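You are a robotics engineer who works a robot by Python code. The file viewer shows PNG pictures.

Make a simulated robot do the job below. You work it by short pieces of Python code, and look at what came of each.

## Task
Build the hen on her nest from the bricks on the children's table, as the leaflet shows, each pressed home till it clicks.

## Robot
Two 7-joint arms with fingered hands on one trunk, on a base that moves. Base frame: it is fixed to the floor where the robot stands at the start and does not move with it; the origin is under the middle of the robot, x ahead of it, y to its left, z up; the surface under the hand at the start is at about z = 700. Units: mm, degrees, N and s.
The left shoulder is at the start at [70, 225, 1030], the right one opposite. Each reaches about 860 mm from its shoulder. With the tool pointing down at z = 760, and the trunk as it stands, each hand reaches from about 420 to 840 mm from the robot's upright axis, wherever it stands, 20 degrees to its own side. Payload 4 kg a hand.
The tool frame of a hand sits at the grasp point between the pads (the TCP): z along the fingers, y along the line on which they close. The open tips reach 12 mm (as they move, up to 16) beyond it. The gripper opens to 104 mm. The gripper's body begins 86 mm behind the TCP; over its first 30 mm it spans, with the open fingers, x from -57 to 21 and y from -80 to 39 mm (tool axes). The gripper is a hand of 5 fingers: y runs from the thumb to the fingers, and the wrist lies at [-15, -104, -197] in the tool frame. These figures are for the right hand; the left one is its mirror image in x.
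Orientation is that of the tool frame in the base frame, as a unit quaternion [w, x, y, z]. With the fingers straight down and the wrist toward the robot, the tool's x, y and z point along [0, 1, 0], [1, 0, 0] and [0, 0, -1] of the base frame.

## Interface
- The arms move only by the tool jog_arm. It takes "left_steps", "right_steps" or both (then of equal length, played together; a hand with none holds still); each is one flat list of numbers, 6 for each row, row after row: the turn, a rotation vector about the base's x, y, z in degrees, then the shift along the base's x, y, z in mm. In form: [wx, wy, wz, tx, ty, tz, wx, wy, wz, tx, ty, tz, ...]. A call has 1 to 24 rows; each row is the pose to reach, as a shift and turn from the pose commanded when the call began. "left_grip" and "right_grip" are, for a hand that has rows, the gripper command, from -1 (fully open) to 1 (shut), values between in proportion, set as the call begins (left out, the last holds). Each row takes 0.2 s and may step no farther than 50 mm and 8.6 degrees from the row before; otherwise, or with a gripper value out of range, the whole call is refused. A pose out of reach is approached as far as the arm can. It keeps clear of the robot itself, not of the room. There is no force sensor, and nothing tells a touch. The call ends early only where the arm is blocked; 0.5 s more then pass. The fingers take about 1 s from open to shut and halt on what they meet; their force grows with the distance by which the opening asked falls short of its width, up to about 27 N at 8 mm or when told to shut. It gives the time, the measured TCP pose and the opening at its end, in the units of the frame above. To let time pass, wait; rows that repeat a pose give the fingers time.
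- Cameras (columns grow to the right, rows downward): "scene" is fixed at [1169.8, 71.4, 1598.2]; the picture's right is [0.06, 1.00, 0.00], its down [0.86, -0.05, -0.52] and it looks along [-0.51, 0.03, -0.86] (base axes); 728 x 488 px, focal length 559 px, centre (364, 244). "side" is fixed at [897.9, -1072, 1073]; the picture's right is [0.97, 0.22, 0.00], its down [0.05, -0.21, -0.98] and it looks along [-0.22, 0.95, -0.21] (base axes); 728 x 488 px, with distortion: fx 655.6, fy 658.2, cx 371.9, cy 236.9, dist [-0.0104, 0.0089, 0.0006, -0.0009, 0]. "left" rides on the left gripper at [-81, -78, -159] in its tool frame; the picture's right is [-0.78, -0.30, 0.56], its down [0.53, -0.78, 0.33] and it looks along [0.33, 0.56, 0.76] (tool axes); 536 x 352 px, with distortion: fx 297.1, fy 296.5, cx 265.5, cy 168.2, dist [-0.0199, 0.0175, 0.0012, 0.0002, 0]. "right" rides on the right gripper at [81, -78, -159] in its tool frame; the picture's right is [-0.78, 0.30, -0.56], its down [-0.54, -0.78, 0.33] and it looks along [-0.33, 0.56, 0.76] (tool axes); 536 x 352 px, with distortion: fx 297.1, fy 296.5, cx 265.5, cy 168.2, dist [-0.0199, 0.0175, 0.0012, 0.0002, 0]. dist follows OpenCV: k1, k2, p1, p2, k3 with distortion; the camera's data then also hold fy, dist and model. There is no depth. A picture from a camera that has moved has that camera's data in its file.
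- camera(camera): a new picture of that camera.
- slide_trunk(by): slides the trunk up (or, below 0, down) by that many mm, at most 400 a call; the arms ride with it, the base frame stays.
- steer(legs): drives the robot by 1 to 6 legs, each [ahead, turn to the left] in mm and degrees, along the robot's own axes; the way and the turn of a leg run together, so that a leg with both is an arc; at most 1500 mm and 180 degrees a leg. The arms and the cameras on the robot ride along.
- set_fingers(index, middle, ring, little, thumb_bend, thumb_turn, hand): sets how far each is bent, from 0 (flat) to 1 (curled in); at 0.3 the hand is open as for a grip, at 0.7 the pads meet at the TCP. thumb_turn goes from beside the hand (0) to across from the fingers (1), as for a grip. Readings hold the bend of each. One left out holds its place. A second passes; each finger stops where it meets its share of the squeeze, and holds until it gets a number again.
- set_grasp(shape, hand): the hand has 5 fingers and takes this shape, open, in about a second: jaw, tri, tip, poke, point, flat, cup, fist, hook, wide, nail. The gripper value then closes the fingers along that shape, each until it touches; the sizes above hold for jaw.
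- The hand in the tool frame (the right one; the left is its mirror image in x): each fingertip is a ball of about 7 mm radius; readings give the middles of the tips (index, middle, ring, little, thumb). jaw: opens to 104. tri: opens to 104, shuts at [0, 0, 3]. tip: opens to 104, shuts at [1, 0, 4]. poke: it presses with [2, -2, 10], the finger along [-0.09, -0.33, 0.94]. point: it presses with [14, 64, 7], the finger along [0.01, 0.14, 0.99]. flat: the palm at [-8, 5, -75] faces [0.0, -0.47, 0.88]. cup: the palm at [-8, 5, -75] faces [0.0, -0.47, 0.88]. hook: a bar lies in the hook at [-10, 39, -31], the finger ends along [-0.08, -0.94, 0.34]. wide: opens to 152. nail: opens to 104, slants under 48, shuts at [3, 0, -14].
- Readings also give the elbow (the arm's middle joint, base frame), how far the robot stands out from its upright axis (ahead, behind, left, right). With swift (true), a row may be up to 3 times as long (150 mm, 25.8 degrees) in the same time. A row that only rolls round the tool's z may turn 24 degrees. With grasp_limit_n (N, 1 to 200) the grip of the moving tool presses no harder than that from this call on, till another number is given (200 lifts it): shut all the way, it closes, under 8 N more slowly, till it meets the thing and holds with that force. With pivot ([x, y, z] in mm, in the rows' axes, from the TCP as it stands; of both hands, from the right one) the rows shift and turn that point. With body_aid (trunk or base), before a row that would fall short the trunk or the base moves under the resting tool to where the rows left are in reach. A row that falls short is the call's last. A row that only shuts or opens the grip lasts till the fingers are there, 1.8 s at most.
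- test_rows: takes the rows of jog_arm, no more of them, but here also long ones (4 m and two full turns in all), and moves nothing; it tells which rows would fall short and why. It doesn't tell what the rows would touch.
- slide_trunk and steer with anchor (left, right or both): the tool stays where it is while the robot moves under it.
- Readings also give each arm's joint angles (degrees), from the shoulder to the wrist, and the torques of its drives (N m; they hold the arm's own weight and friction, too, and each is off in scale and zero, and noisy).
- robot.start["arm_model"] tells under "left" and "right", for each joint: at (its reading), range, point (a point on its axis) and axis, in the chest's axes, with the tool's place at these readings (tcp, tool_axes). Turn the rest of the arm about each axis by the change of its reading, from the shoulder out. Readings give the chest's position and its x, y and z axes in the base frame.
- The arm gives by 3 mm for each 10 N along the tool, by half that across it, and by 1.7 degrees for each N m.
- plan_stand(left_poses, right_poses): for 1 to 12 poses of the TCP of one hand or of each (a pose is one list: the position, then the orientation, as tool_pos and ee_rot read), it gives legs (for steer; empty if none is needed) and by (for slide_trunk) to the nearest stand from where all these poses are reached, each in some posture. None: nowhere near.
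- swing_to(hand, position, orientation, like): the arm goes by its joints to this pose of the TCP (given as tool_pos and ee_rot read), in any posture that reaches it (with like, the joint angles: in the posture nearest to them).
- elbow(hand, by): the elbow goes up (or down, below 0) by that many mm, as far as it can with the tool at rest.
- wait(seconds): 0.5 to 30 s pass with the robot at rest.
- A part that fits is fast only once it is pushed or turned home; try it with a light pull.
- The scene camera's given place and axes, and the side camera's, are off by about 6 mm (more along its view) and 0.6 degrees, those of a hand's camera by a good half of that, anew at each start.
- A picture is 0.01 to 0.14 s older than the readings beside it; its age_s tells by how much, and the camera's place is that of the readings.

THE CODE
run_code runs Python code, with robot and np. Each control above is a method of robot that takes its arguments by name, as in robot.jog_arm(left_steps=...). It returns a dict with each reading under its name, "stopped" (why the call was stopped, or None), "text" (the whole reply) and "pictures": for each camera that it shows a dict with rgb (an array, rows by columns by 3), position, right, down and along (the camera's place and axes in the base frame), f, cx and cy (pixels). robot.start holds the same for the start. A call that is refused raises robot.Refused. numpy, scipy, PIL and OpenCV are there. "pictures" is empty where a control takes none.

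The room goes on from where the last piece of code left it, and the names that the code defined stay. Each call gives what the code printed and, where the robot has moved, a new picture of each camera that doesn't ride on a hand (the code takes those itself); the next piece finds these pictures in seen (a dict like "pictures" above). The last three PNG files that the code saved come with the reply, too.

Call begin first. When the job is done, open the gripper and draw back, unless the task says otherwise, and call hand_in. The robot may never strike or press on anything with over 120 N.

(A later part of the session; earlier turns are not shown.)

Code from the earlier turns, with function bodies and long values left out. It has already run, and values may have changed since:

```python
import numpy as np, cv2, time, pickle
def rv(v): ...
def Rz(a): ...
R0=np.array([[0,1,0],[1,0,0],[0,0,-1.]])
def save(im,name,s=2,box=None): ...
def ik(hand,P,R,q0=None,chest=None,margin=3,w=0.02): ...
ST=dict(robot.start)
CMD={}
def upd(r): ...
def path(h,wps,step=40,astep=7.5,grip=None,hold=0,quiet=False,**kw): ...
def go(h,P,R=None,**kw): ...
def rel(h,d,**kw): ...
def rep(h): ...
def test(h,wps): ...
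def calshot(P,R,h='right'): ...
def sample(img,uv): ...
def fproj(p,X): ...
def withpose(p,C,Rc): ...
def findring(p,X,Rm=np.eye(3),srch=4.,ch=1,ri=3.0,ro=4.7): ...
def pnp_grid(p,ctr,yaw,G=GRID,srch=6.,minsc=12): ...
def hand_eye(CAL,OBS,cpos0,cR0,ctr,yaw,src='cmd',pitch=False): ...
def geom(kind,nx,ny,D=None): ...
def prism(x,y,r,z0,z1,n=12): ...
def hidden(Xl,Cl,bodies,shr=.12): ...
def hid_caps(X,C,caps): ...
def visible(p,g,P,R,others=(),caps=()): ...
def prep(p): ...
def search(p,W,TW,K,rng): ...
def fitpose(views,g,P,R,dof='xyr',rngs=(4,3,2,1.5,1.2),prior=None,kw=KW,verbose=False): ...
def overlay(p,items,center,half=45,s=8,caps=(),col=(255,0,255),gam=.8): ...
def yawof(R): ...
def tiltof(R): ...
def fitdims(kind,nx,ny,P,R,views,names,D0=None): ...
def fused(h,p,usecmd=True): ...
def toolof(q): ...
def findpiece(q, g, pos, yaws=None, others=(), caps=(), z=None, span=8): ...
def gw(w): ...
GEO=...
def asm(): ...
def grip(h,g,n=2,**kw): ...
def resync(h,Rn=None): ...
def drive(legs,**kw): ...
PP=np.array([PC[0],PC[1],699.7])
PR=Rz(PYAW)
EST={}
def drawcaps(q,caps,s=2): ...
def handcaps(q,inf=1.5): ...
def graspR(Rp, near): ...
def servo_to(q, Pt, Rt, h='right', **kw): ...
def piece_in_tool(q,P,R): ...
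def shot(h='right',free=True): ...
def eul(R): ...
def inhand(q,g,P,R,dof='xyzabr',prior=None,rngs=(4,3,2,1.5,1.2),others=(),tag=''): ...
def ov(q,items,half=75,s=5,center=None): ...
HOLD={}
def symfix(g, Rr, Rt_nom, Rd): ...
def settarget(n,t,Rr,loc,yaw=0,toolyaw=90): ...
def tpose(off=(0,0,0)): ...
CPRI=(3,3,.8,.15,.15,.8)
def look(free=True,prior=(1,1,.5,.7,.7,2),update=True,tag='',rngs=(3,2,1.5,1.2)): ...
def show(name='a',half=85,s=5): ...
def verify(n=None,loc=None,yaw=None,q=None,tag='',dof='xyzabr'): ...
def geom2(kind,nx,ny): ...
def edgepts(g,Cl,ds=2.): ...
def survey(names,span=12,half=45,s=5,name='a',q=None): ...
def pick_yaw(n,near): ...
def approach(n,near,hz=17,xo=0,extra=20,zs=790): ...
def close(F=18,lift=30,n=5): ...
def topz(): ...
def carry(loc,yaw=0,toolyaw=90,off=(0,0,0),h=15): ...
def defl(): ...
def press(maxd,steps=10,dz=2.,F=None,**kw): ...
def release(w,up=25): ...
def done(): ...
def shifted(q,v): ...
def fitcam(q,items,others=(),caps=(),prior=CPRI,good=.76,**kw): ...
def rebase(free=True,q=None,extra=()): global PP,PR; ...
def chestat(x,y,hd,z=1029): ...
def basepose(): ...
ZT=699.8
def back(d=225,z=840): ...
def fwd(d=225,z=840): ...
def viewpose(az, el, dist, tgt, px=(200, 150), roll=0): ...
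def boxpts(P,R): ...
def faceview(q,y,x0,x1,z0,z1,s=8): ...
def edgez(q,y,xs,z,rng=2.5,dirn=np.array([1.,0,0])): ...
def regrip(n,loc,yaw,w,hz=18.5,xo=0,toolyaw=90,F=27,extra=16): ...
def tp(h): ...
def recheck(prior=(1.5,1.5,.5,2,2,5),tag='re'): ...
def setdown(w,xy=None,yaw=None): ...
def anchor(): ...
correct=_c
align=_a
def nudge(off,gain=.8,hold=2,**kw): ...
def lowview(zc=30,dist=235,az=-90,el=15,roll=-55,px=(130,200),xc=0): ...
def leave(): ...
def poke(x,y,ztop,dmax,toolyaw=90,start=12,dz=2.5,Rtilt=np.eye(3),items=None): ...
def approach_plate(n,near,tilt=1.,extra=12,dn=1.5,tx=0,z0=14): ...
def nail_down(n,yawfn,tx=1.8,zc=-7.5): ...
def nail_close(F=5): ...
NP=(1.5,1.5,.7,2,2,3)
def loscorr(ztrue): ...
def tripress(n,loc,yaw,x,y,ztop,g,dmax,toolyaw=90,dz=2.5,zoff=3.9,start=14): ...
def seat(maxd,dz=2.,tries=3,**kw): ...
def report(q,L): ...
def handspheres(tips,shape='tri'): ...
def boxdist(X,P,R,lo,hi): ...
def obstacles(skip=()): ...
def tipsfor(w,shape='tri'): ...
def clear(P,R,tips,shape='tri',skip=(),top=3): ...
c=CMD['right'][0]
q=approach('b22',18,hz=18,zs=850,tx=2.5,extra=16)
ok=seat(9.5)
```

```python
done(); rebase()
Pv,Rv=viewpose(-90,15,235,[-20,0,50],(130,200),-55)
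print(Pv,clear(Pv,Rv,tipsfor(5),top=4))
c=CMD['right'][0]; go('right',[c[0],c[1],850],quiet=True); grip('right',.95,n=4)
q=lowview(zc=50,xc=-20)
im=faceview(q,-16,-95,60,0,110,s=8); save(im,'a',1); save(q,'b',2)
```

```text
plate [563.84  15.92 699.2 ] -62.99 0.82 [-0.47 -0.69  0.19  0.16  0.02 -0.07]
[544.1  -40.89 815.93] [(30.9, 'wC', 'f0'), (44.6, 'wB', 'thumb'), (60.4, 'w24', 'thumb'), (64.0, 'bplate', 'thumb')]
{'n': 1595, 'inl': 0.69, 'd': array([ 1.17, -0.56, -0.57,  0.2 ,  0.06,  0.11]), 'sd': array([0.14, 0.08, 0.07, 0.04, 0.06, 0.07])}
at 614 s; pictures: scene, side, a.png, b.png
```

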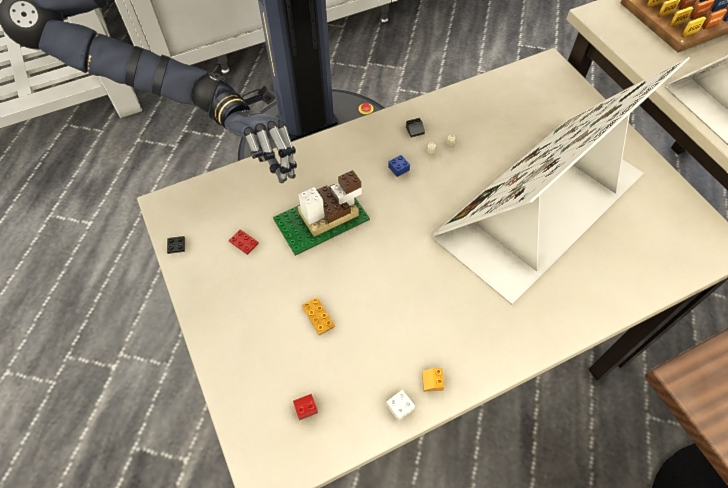

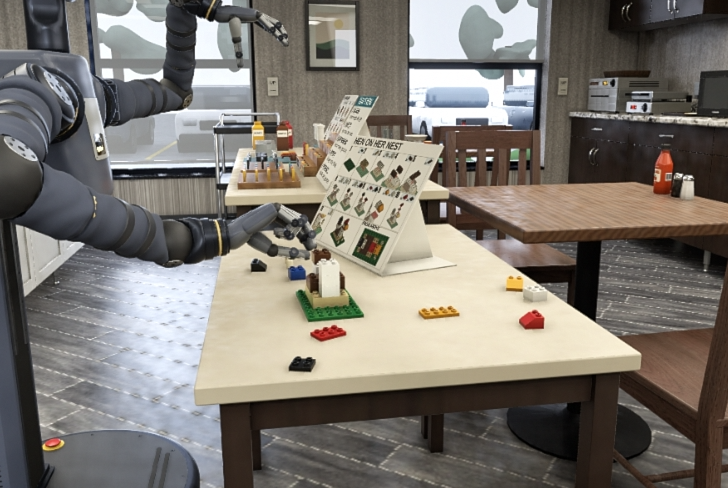

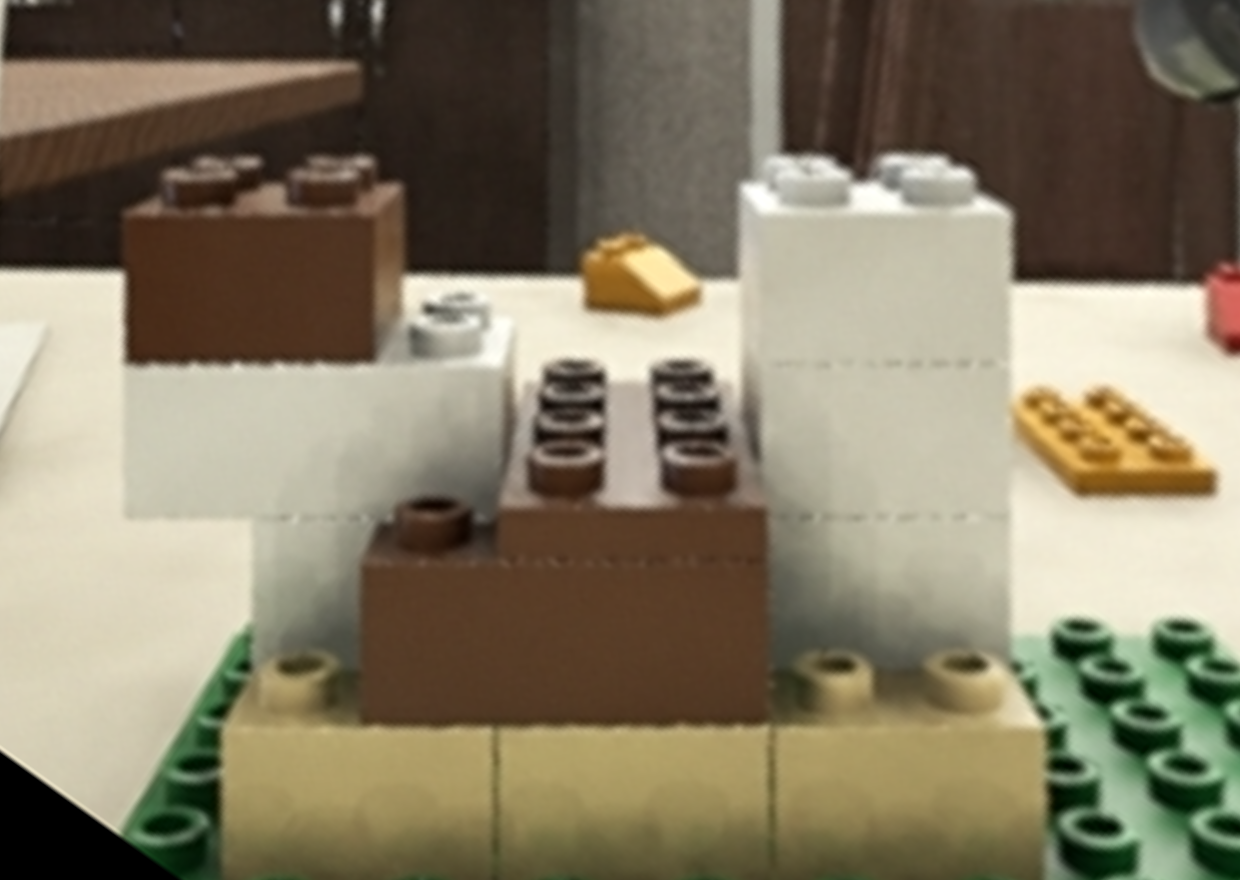

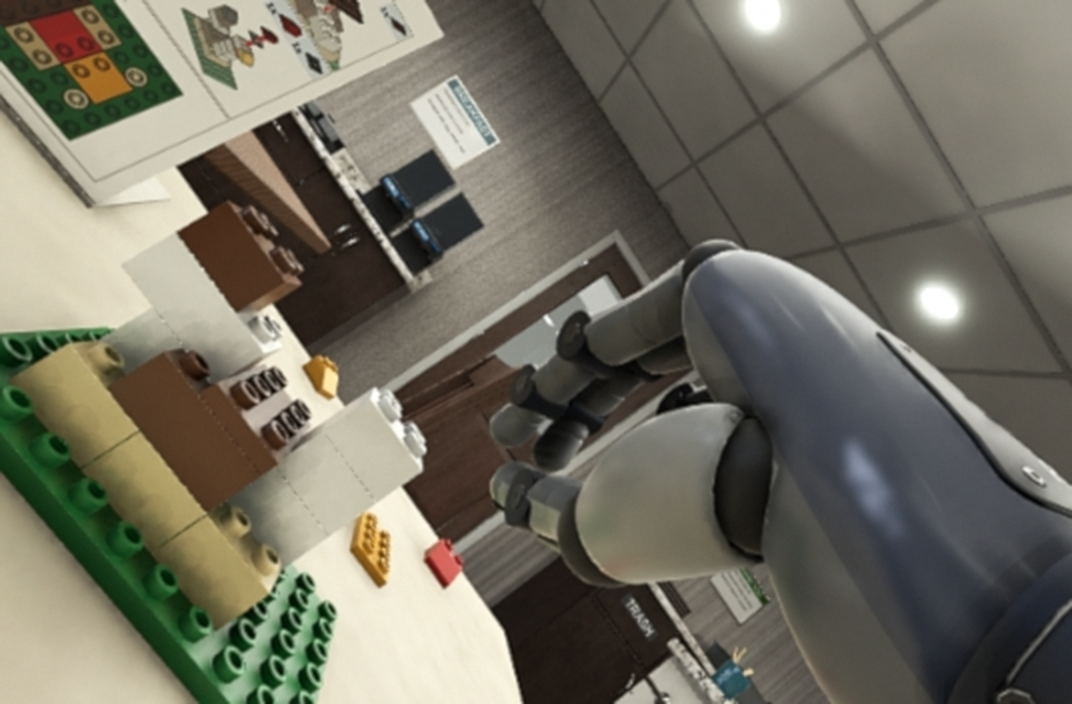

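```python
report(q,[('b22 top',-15.85,-78,-50,83.2),('b22 bot',-15.85,-78,-50,64),('w23 bot',-15.85,-79,-66,44.8),('wC top',-15.85,2,30,83.2),('wC bot',-15.85,2,30,64),('wB bot',-15.85,2,30,44.8)])
leave()
upd(robot.elbow(hand='right',by=60)); resync('right'); rep('right')
print(EST['rplate'][0],yawof(EST['rplate'][1]))
for y in(-40.6,139.4):
    P=EST['rplate'][0]+[0,0,-7];R=Rz(y)@R0
    qq,e=ik('right',P,R); print(y,clear(P,R,np.array([[3,29,-14],[-8,-7,-55],[-25,-7,-55],[-37,-8,-62],[0,-29,-14]]),'nail',skip=['rplate'],top=4),np.round(qq),round(e,1))
    print('   ',test('right',[(P+[0,0,150],R),(P,R)])[:300])
```

```text
b22 top med -0.20 [-0.3 -0.3  0.7  1.   1.1 -0.3 -0.2 -0.2  0.8 -0.3 -0.2] 57
b22 bot med 0.56 [0.5 0.6 0.4 0.5 0.5 0.6 0.6 0.6 0.7 0.6 0.6] 107
w23 bot med 0.18 [0.2 0.2 0.1 0.3 0.2 0.2 0.2 0.2 0.2 0.2 0.2] 17
wC top med 0.96 [0.  1.  0.8 1.1 0.1 0.1 1.2 1.  1.  0.1 1.5] 36
wC bot med 0.00 [ 0.9  1.  -0.2  0.2 -0.   0.  -0.2 -0.1  0.   0.4 -0.1] 9
wB bot med 0.05 [ 0.2  1.  -0.3 -0.   0.1  0.2  0.   0.1  0.1 -0.2  0. ] 8
right t=617.6 pos [544.6 -41.8 856.9] err [-0.02 -0.12 -0.44] rot err [-0.03 -0.08  0.04] w 2.6 q [70.7, 70.0, -68.0, 126.5, 58.8, -72.7, 51.4]
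[ 607.9  -128.62  700.1 ] 49.40435705202845
-40.6 [(-0.7, 'table', 'thumb'), (11.9, 'base', 'thumb'), (43.0, 'wC', 'cam'), (52.4, 'kplate', 'f3')] [ 54.  57. -74. 105.  34. -96. 113.] 0.0
    every row is in reach
right fingertips at the last pose, as now bent (base frame): [[618.0, -127.0, 689.0], [607.0, -140.0, 689.0], [585.0, -142.0, 748.0], [576.0, -150.0, 755.0], [600.0, -122.0, 690.0]]
139.4 [(-0.7, 'table', 'thumb'), (18.9, 'base', 'f0'), (59.4, 'wC', 'palm'), (61.4, 'wB', 'palm')] [  53.   48.  -52.   60.  100.  -98. -110.] 0.0
    every row is in reach
right fingertips at the last pose, as now bent (base frame): [[596.0, -129.0, 689.0], [607.0, -116.0, 689.0], [629.0, -114.0, 748.0], [638.0, -106.0, 755.0], [614.0, -134.0, 690.0]]
at 618 s; pictures: scene, side
```

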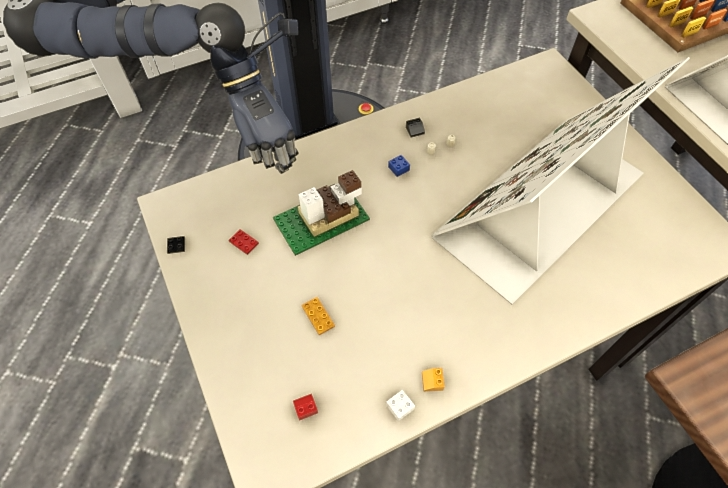

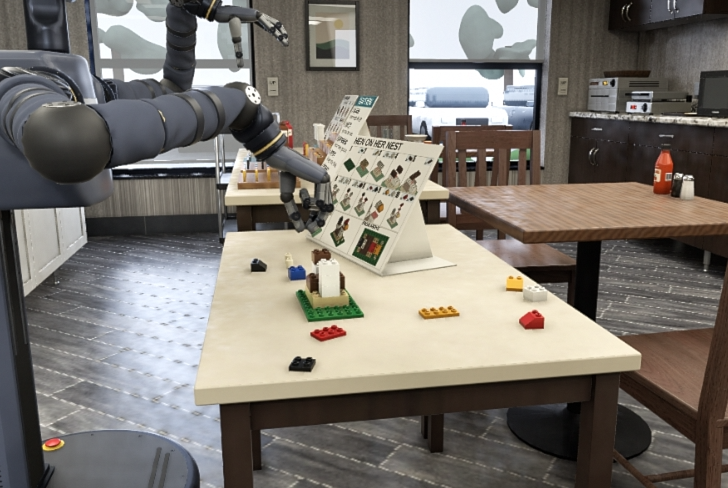

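```python
upd(robot.set_grasp(shape='nail',hand='right')); 
P,R=EST['rplate']; yf=lambda R:(yawof(R)+90+40+90)%180-90-40
Rt=Rz(yf(R))@R0; print(yf(R))
go('right',[P[0],P[1],850],Rt,grip=gw(44),quiet=True); go('right',[P[0],P[1],ZT+30],Rt,step=20,quiet=True,hold=1)
q=survey(['rplate'],span=6,name='c'); print(q['tips'],ST['right_width'],ST['right_shape'])
nail_down('rplate',yf)
q=HOLD['q'];save(np.hstack([ov(q,[(GEO['rplate'],HOLD['P'],HOLD['R'])],half=85),overlay(q,[],HOLD['P']+[0,0,10],85,5)]),'a',1)
```

```text
-40.595642947971555
rplate [ 607.3  -128.33  699.8 ] 49.6 inl 0.87 211
[[  1.1  29.2 -13.6]
 [ -9.   -4.3 -46.8]
 [-25.3  -7.2 -54.8]
 [-35.5  -8.5 -62. ]
 [  1.9 -30.6 -15.1]] 44.0 nail
 in tool [-0.37 -0.79 30.  ] [ 0.01  0.01 90.11] | world [ 607.32 -128.33  699.8 ] [-0.    0.   49.61] n 211 inl 0.90 sd [0.06 0.07 0.25]
 in tool [2.21 0.23 4.93] [ 0.01 -0.01 90.16] | world [ 607.53 -129.08  699.8 ] [-0.    0.   49.68] n 201 inl 0.88 sd [0.07 0.07 0.27]
 in tool [ 2.35 -0.95 -2.06] [ 0.02  0.02 90.23] | world [ 607.69 -128.01  699.8 ] [-0.   0.  49.8] n 184 inl 0.78 sd [0.07 0.07 0.28]
 in tool [ 1.29  0.47 -5.93] [ 0.03  0.05 90.15] | world [ 607.2  -128.27  699.8 ] [-0.    0.   49.65] n 174 inl 0.80 sd [0.08 0.07 0.31]
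tip heights [7.69 9.14] defl 1.5070601990973955
at 627 s; pictures: scene, side, c.png, a.png
```

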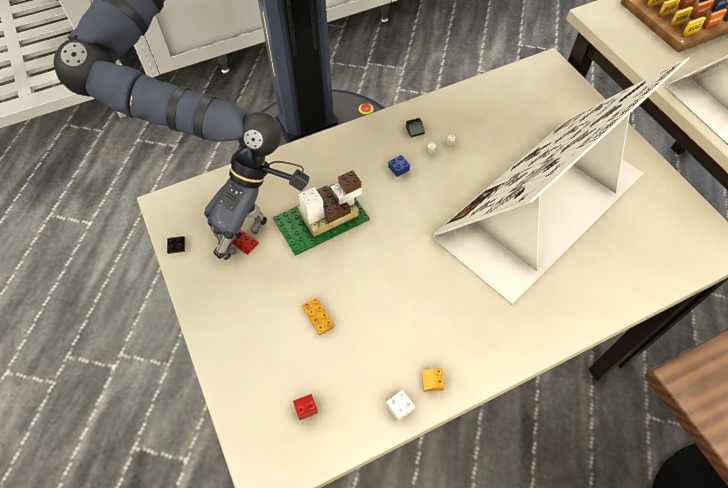

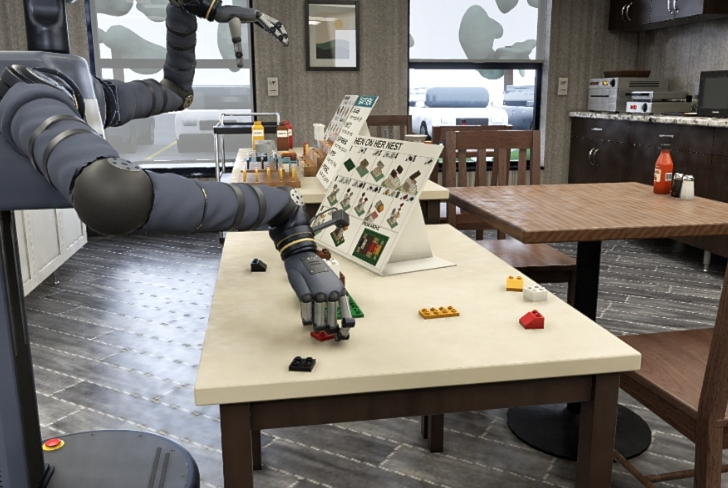

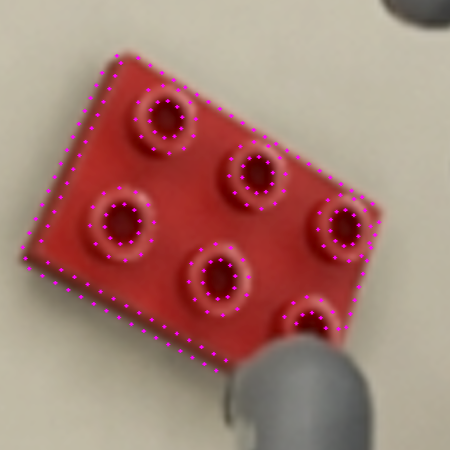

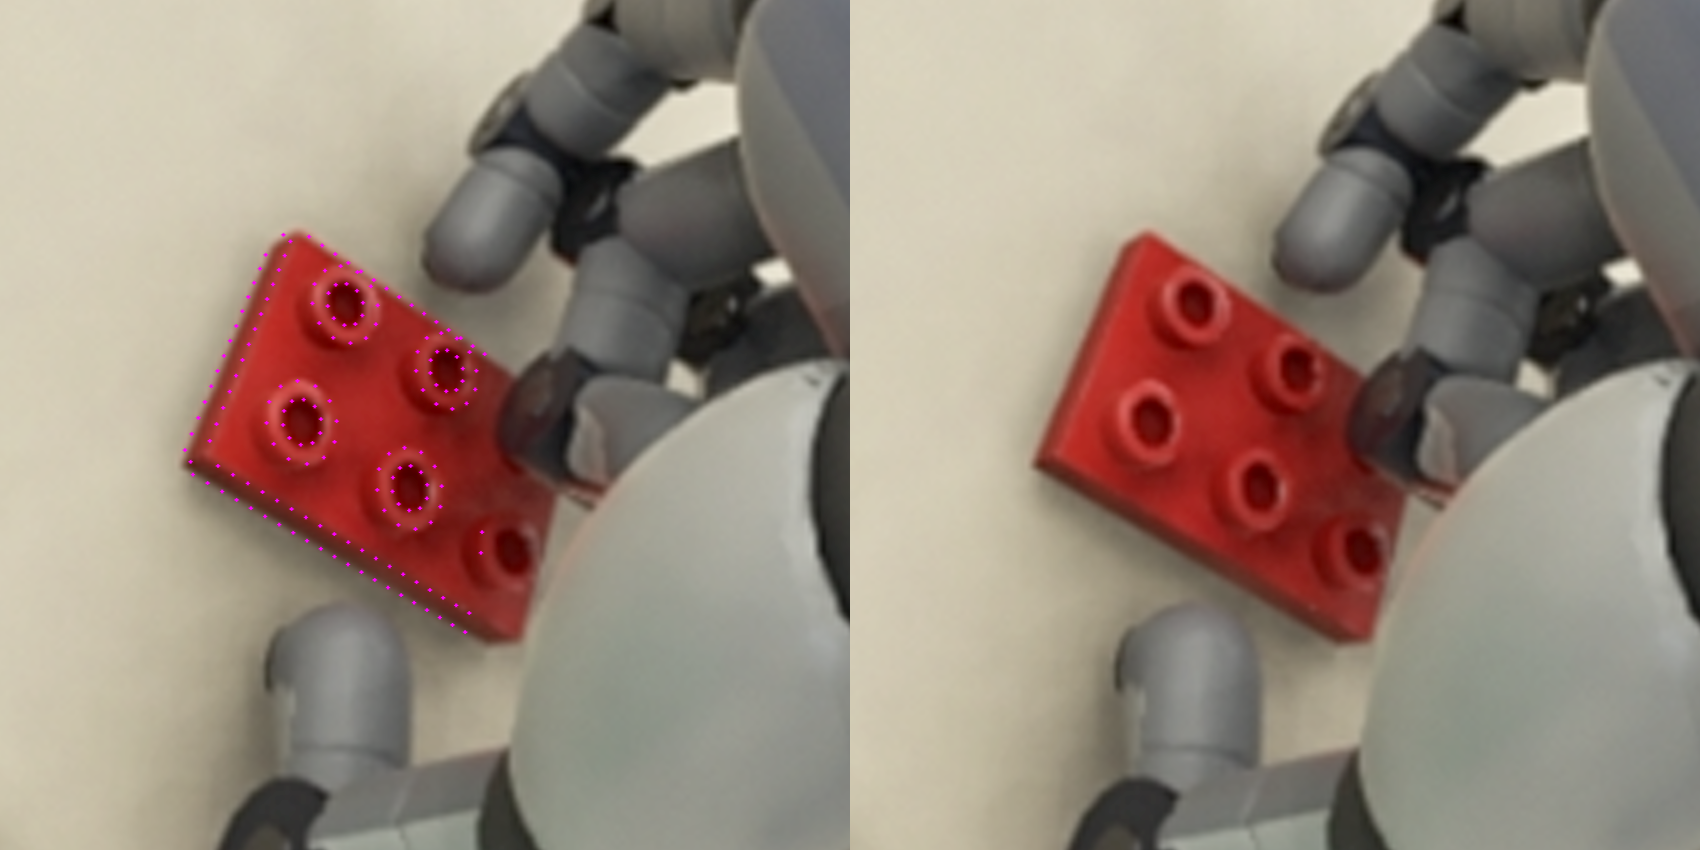

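```python
nail_close(5)
rel('right',[0,0,24],step=8,quiet=True,hold=1); HOLD['tz0']=None
recheck(prior=(2,2,2,3,3,5)); print(NP)
```

```text
24.9 [  3.   16.4 -12.9   1.9 -24.  -14.3]
closed in tool [ 3.89  3.09 -5.64] [-0.52  0.31 90.38] | world [ 610.4  -127.36  699.73] [-0.08  0.65 49.97] n 68 inl 0.63 sd [0.36 0.63 0.89 1.32 1.7  0.78]
re in tool [ 4.2   2.94 -5.18] [-1.36 -0.58 90.37] | world [ 611.84 -127.63  721.98] [-1.44  0.48 49.92] n 65 inl 0.63 sd [0.45 0.91 1.44 1.66 2.17 0.87]
24.8 [  3.   16.4 -12.9] [  1.9 -24.  -14.3]
(1.5, 1.5, 0.7, 2, 2, 3)
at 630 s; pictures: scene, side, b.png
```

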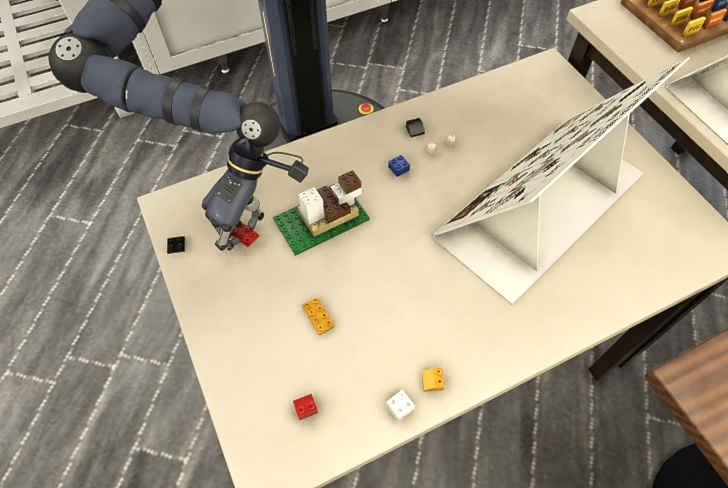

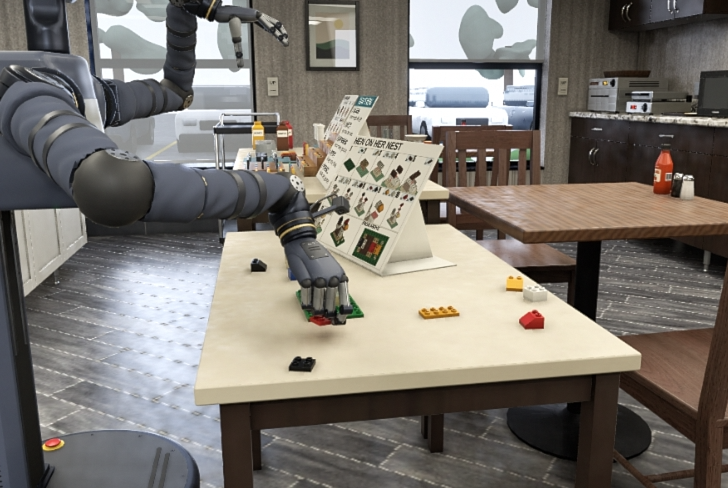

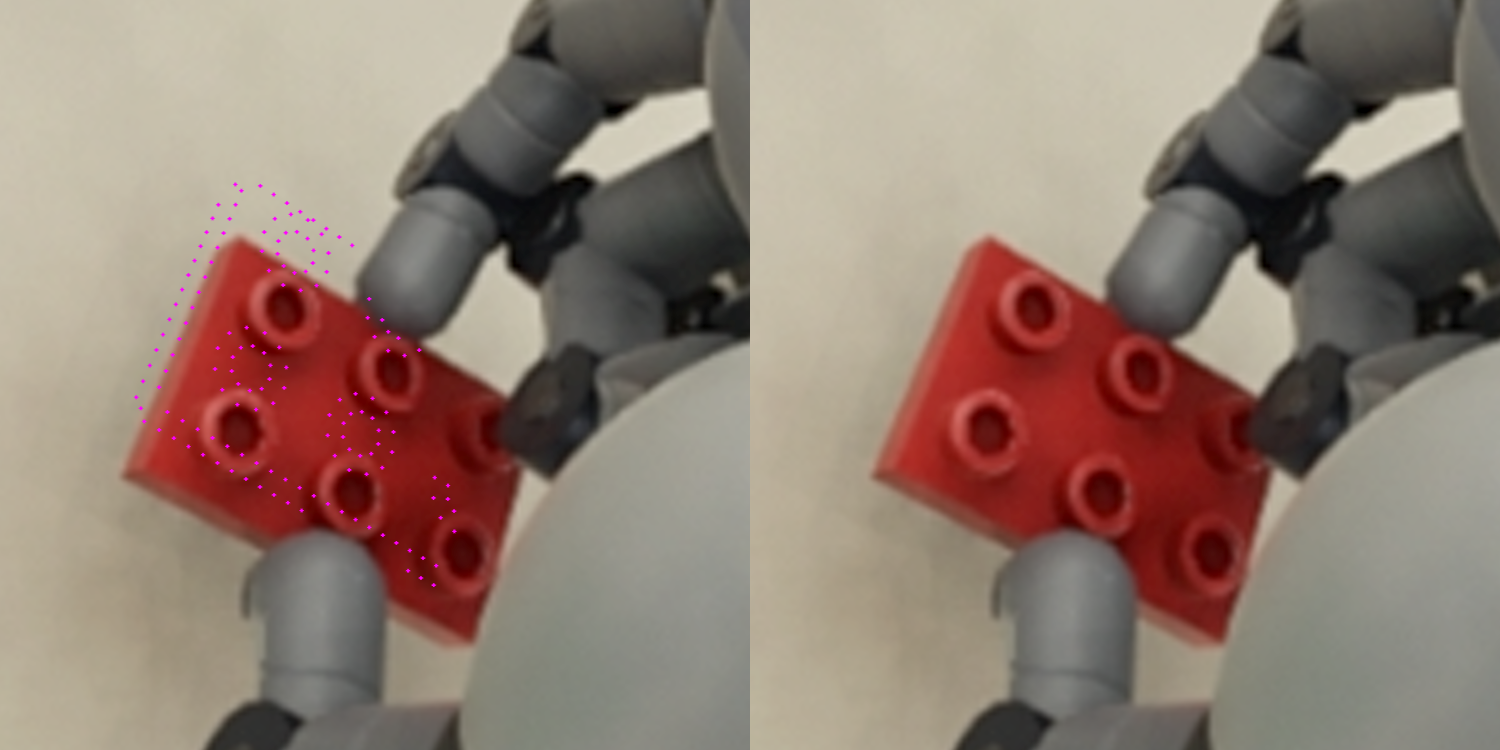

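```python
HOLD['t']=np.array([1.8,-3.8,-6.]); HOLD['Rr']=R0.T@Rz(90)
recheck(prior=(2,2,2,3,3,5)); recheck(prior=(2,2,2,3,3,5))
```

```text
re in tool [ 0.92 -2.82 -2.86] [-2.42 -0.37 90.77] | world [ 605.32 -126.31  719.71] [-2.11  1.34 50.3 ] n 149 inl 0.76 sd [0.12 0.49 0.62 0.86 0.72 0.41]
24.8 [  3.   16.4 -12.9] [  1.9 -24.  -14.3]
re in tool [ 0.58 -2.52 -2.35] [-2.91 -0.84 90.77] | world [ 605.31 -126.7   719.24] [-2.8   1.3  50.28] n 148 inl 0.82 sd [0.12 0.47 0.61 0.85 0.69 0.4 ]
24.8 [  3.   16.4 -12.9] [  1.9 -24.  -14.3]
at 630 s; pictures: b.png
```

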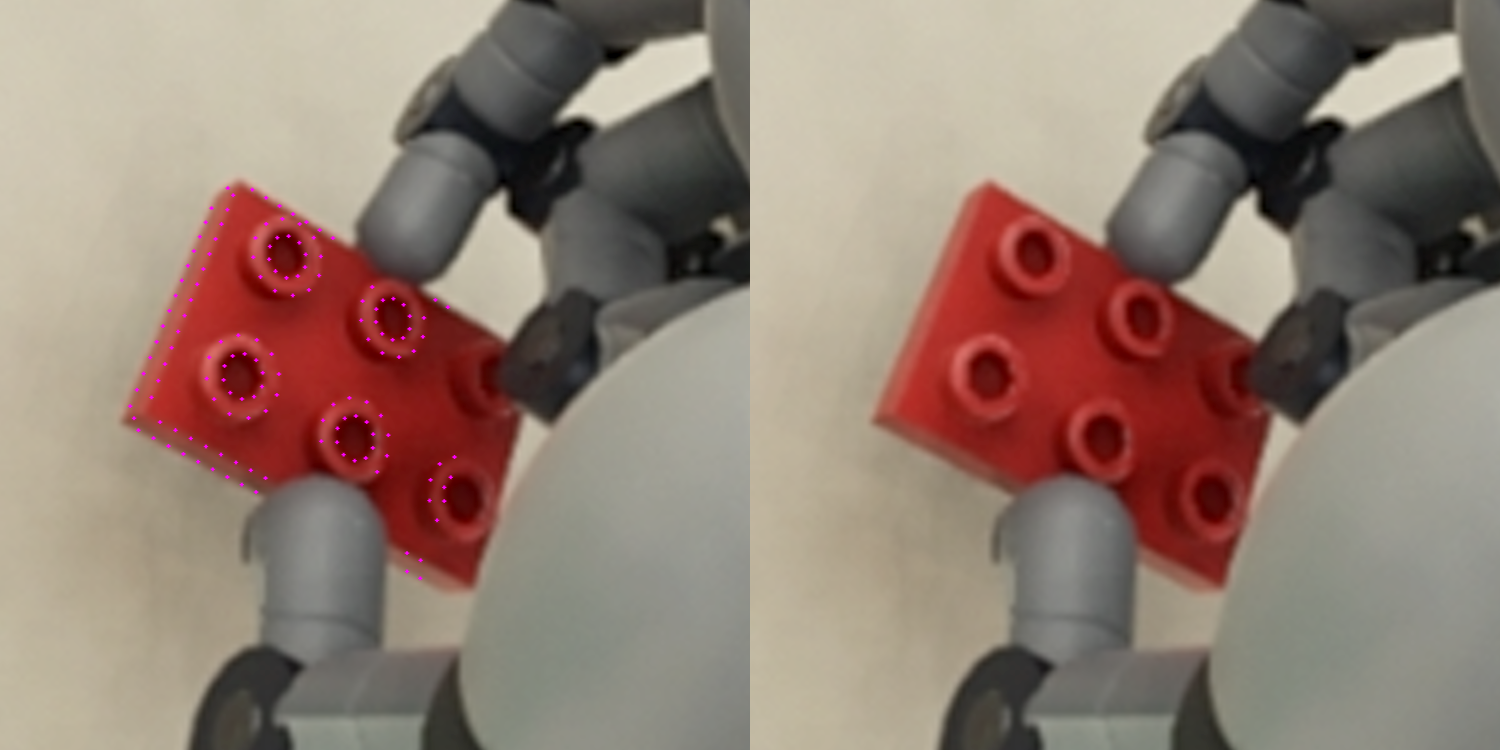

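```python
t0=HOLD['t'].copy(); upd(robot.wait(seconds=2)); recheck(prior=(1,1,.5,1,1,3)); print(HOLD['t']-t0)
if np.abs(HOLD['t']-t0).max()<1:
    settarget('rplate',HOLD['t'],HOLD['Rr'],(24,0,83.2),0,90)
    Pt,Rt=tpose([0,0,22]); print(Pt,eul(Rt@R0)); c=CMD['right'][0]
    go('right',[c[0],c[1],745],step=8,quiet=True); recheck(prior=(1,1,.5,1,1,3))
    go('right',[c[0],c[1],745],Rt,step=8,astep=4,quiet=True); recheck(prior=(1,1,.5,1,1,3))
    path('right',[([c[0],c[1],Pt[2]],Rt),(Pt,Rt)],step=10,quiet=True,hold=1)
    look(prior=NP,tag='hover'); show('a')
```

```text
re in tool [ 0.18 -2.32 -2.35] [-3.16 -0.52 91.55] | world [ 605.33 -127.16  719.06] [-2.79  1.72 51.05] n 147 inl 0.80 sd [0.11 0.3  0.39 0.65 0.58 0.37]
25.6 [  3.   16.4 -12.9] [  1.6 -25.3 -14.7]
[-0.4  0.2 -0. ]
[576.84  -4.52 802.02] [ 2.63  1.83 25.46]
re in tool [ 0.47 -3.33 -2.35] [ -4.46  -1.18 -84.53] | world [ 604.15 -126.65  747.  ] [  -4.2     2.03 -125.04] n 135 inl 0.69 sd [0.13 0.32 0.41 0.84 0.64 0.45]
25.2 [  3.   16.4 -12.9] [  0.5 -24.8 -14. ]
re in tool [ 0.86 -3.23 -2.34] [ -5.4   -0.89 -85.81] | world [ 603.23 -129.46  747.1 ] [ -1.96  -1.18 -60.36] n 132 inl 0.67 sd [0.3  0.2  0.43 0.78 0.7  0.48]
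26.0 [  3.   16.4 -12.9] [  0.3 -25.  -15.2]
hover ERR [ 0.14 -2.14 21.58] ang [ 0.25 -3.51  1.89] | t [ 1.04 -3.62 -2.47] inl 0.62/131 | cam [ 0.04 -0.79  0.02 -0.11] 0.78 1480 | defl [-0.17 -1.13 -0.38] w 25.8
at 641 s; pictures: scene, side, b.png, a.png
```

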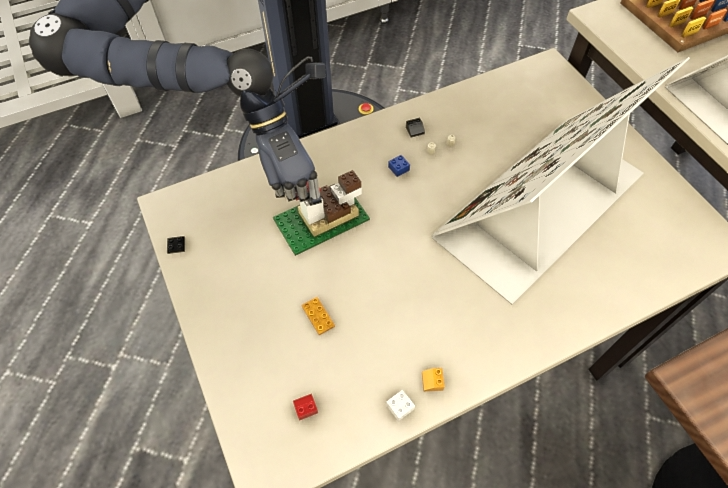

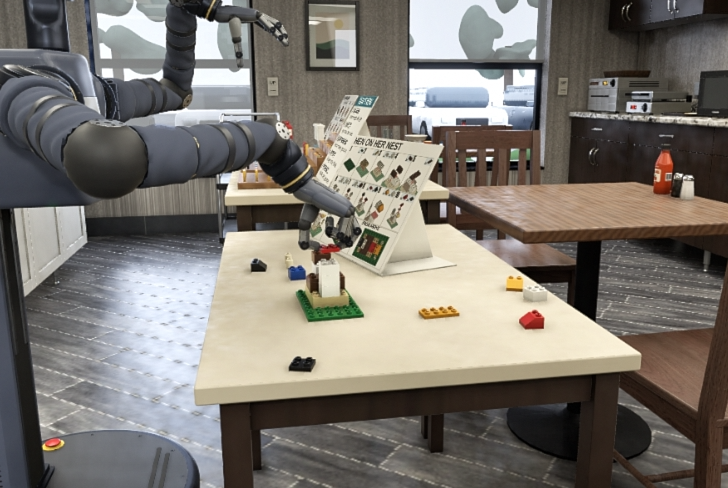

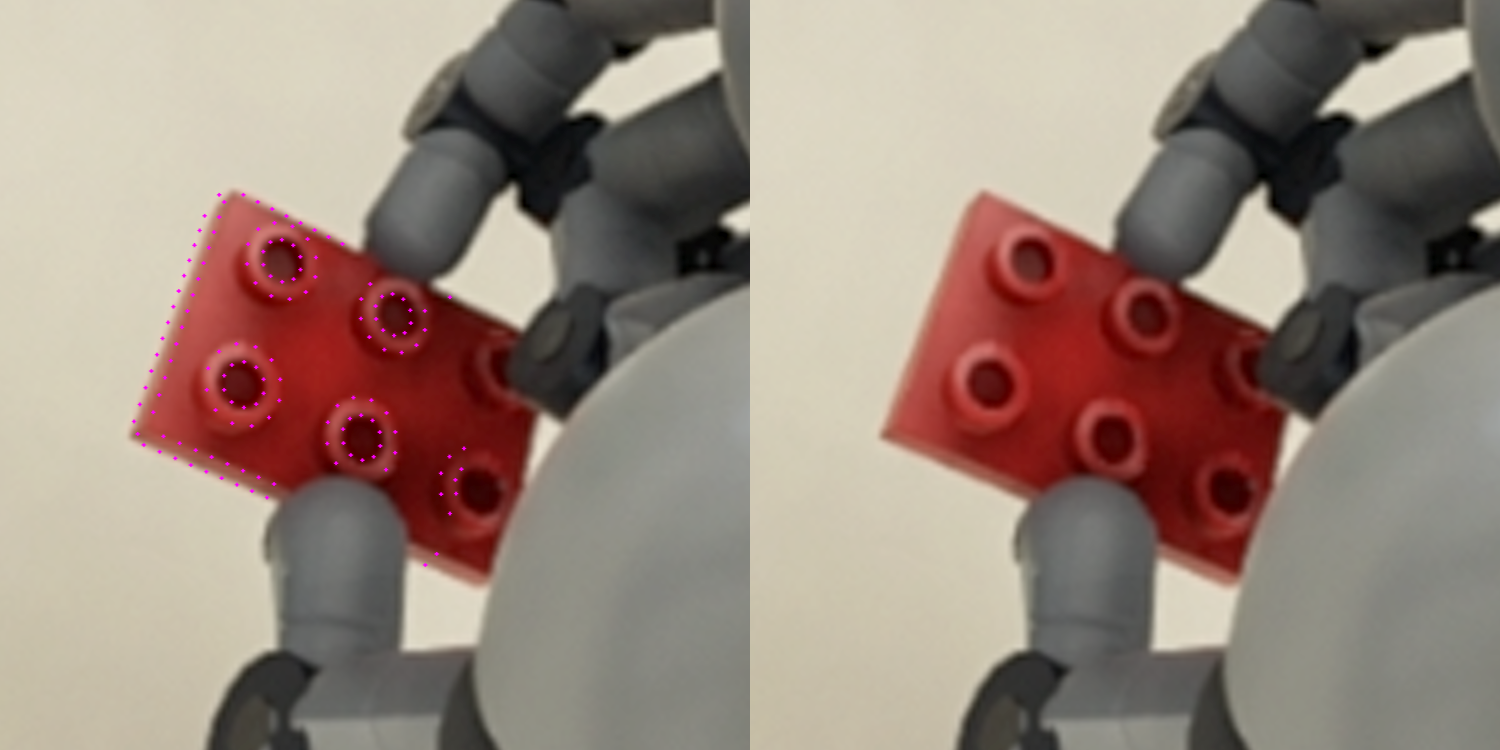

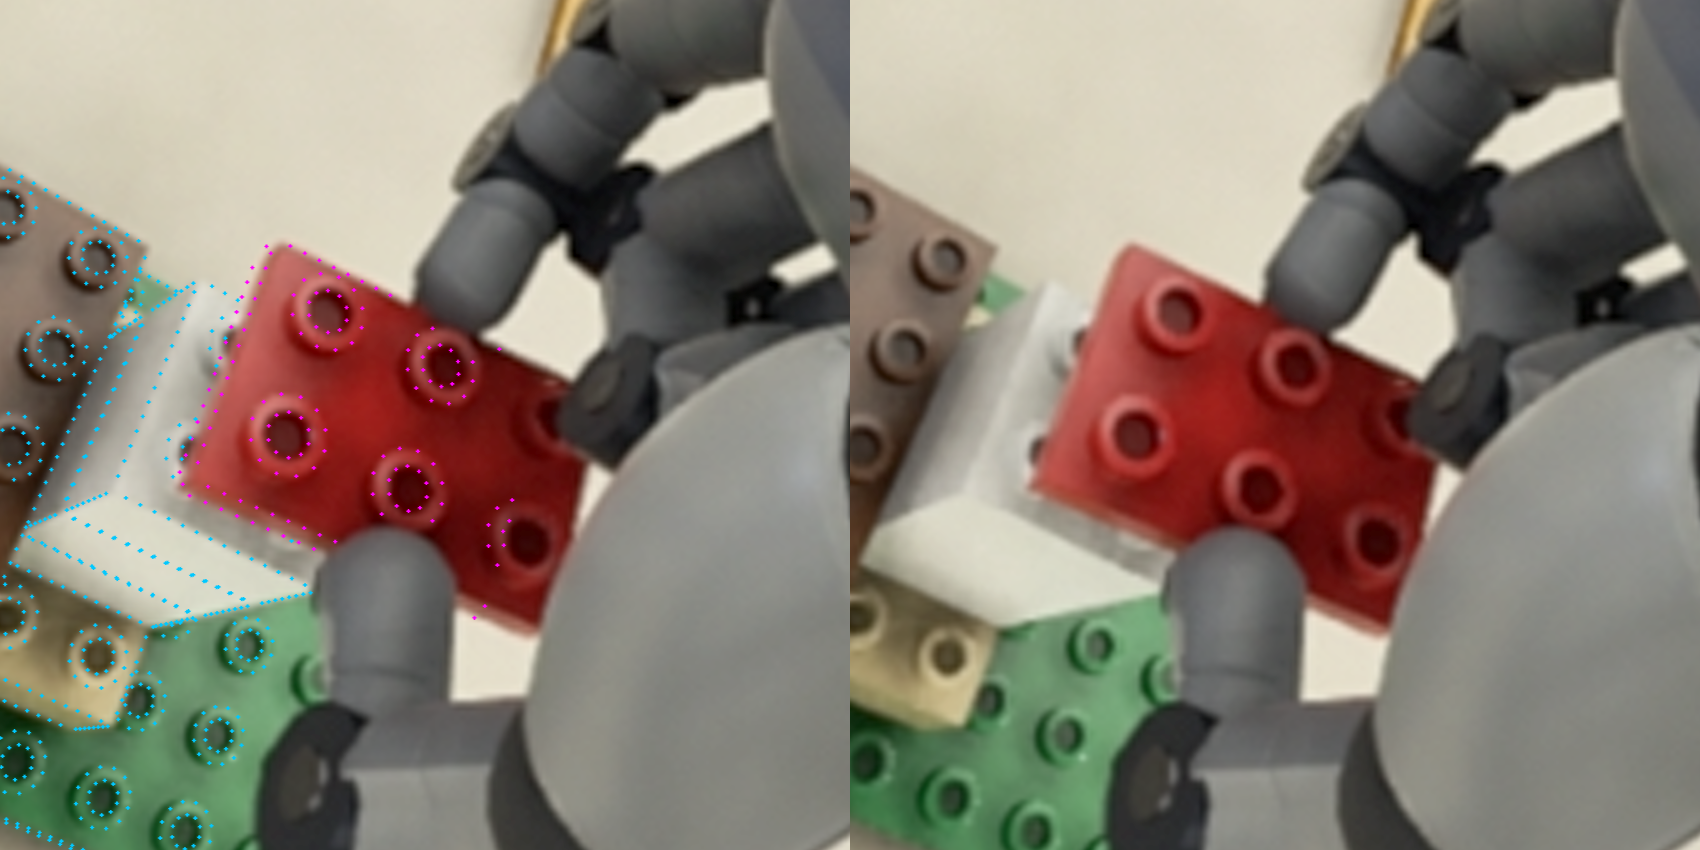

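```python
def multifit(q,g,P,R,others,tilts=(-12,-6,0,6),dzs=(0,),prior=(3,3,2,5,5,5),ax=None):
    caps=handcaps(q); res=[]; cz=np.array([0,0,g['h']+3]); los=(P-q['position']); los/=np.linalg.norm(los); ax=PR[:,1] if ax is None else ax
    for a in tilts:
      for dz in dzs:
        Rn=rv(ax*a)@R; Pn=P+R@cz-Rn@cz+los*dz
        P2,R2,i=fitpose([(q,others,caps)],g,Pn,Rn,'xyzabr',prior=prior,rngs=(3,2,1.5,1.2)); res.append((i['score'],i['inl'],i['n'],P2,R2))
    return sorted(res,key=lambda r:-r[0]/r[2])
q=HOLD['q']
res=multifit(q,GEO['rplate'],HOLD['P'],HOLD['R'],asm(),tilts=(-12,-6,0,6,12),dzs=(-3,0))
for s,i,n,P,R in res: print(round(s,1),round(i,2),n,PR.T@(P-PP)-HOLD['loc'],eul(PR.T@R),piece_in_tool(q,P,R)[0])
P,R=res[0][3:]; save(np.hstack([ov(q,[(GEO['rplate'],P,R)],half=50,s=8),overlay(q,[],P+[0,0,10],50,8)]),'a',1)
```

```text
65.2 0.85 139 [ 1.17 -2.28 22.51] [ 0.79 -8.65  0.2 ] [ 0.07 -3.74 -3.45]
65.0 0.89 140 [ 1.13 -2.25 22.35] [ 0.74 -8.01  0.3 ] [ 0.1  -3.72 -3.29]
64.9 0.85 140 [ 1.25 -2.25 22.57] [ 0.9  -9.2   0.15] [-0.01 -3.71 -3.52]
64.0 0.84 142 [ 0.85 -2.77 23.47] [ 0.17 -9.21 -0.02] [ 0.43 -4.25 -4.39]
63.8 0.82 142 [ 0.74 -2.84 23.5 ] [ 0.03 -8.8  -0.02] [ 0.53 -4.33 -4.42]
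64.1 0.85 144 [ 0.88 -2.42 22.41] [ 0.29 -7.1   0.36] [ 0.34 -3.89 -3.34]
62.8 0.79 143 [ 0.58 -2.92 23.51] [-0.15 -8.1   0.04] [ 0.69 -4.41 -4.41]
58.1 0.64 143 [-0.08 -3.25 23.85] [-0.75 -6.1   0.6 ] [ 1.36 -4.77 -4.71]
56.3 0.67 141 [ 0.08 -2.86 23.09] [-0.44 -5.39  0.95] [ 1.16 -4.37 -3.97]
54.4 0.63 142 [-0.53 -3.39 24.  ] [-1.05 -4.7   1.14] [ 1.81 -4.92 -4.83]
at 641 s; pictures: a.png
```

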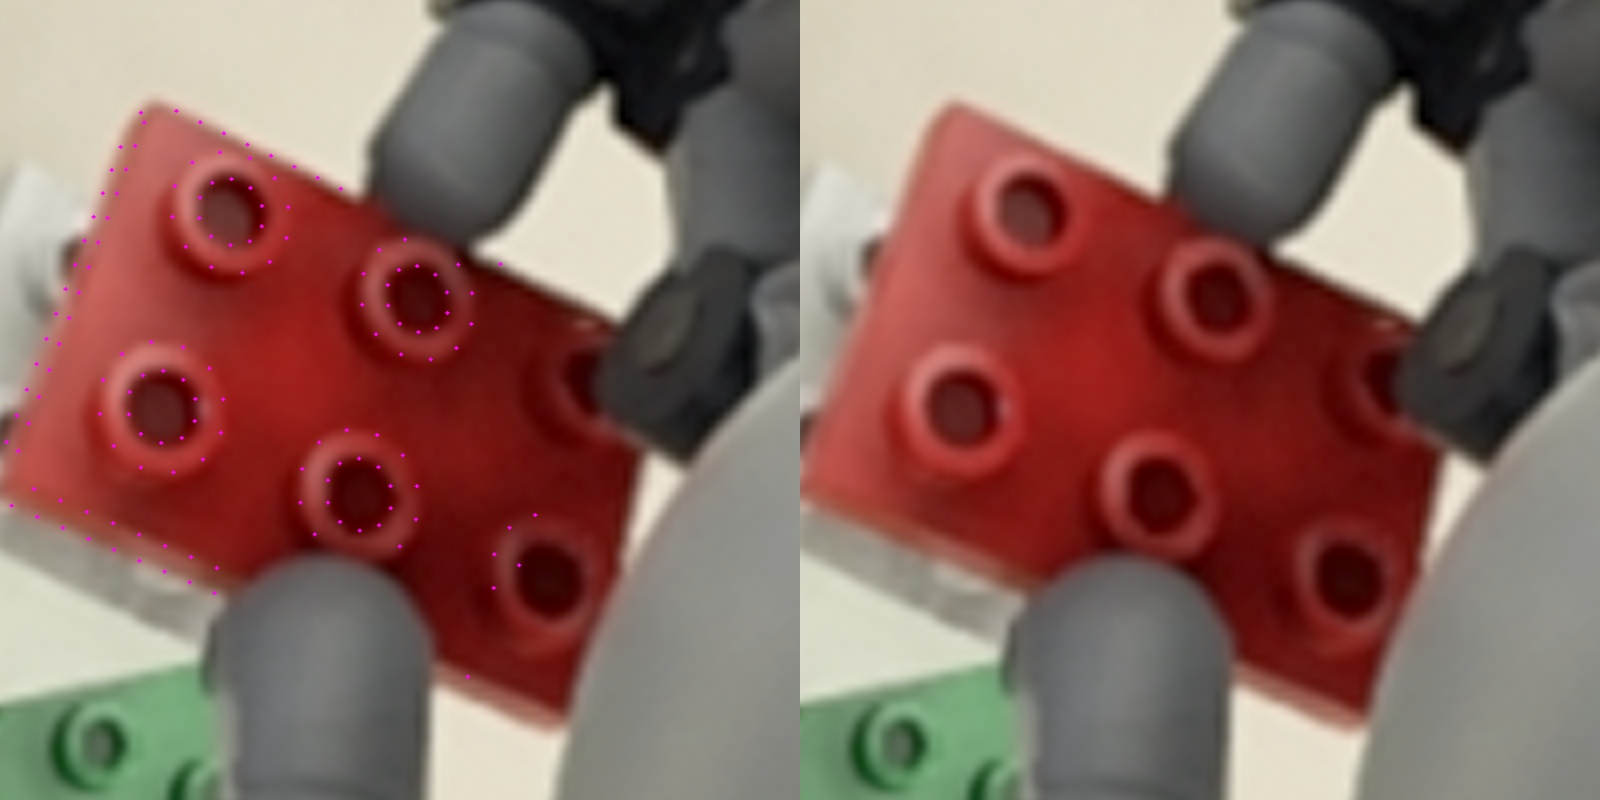

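```python
def lookm(free=True,tilts=(-4,0,4),prior=(2,2,.8,4,4,4),tag=''):
    q=shot(free=free); g=GEO[HOLD['n']]; Pt,Rt=toolof(q); caps=handcaps(q)
    q,info=fitcam(q,asm(),[(g,Pt+Rt@HOLD['t'],Rt@HOLD['Rr'])],caps,prior=CPRI); Pt,Rt=toolof(q)
    s,inl,n,P,R=multifit(q,g,Pt+Rt@HOLD['t'],Rt@HOLD['Rr'],asm(),tilts=tilts,prior=prior)[0]; t,Rr=piece_in_tool(q,P,R)
    e=PR.T@(P-PP)-HOLD['loc']; er=eul(PR.T@R@Rz(-HOLD['yaw']))
    print(tag,'ERR',e,'ang',er,'| t',t,'inl %.2f/%d'%(inl,n),'| cam',info['d'][[0,1,2,5]],info['inl'],'| defl',Pt-q['cmd'][0],'w',ST['right_width'])
    HOLD.update(t=t,Rr=Rr,q=q,P=P,R=R,e=e,er=er); return q
t,Rr=piece_in_tool(q,P,R); HOLD.update(t=t,Rr=Rr,P=P,R=R,e=PR.T@(P-PP)-HOLD['loc'])
correct([0,0,10],step=5,astep=3); lookm()
correct([0,0,6.5],gain=.7,step=4,astep=3); lookm()
show('a',half=60,s=7)
```

```text
ERR [0.05 1.47 9.54] ang [0.58 0.1  0.39] | t [-0.13 -3.6  -3.17] inl 0.90/144 | cam [ 0.18 -0.64 -0.47 -0.02] 0.76 | defl [ 0.7  -0.5  -0.49] w 25.8
 ERR [-0.69  0.74  6.04] ang [0.22 0.24 0.4 ] | t [-0.24 -3.48 -2.95] inl 0.92/146 | cam [-0.   -0.2   0.19 -0.06] 0.74 | defl [ 0.32  0.12 -0.38] w 25.8
at 643 s; pictures: scene, side, a.png
```

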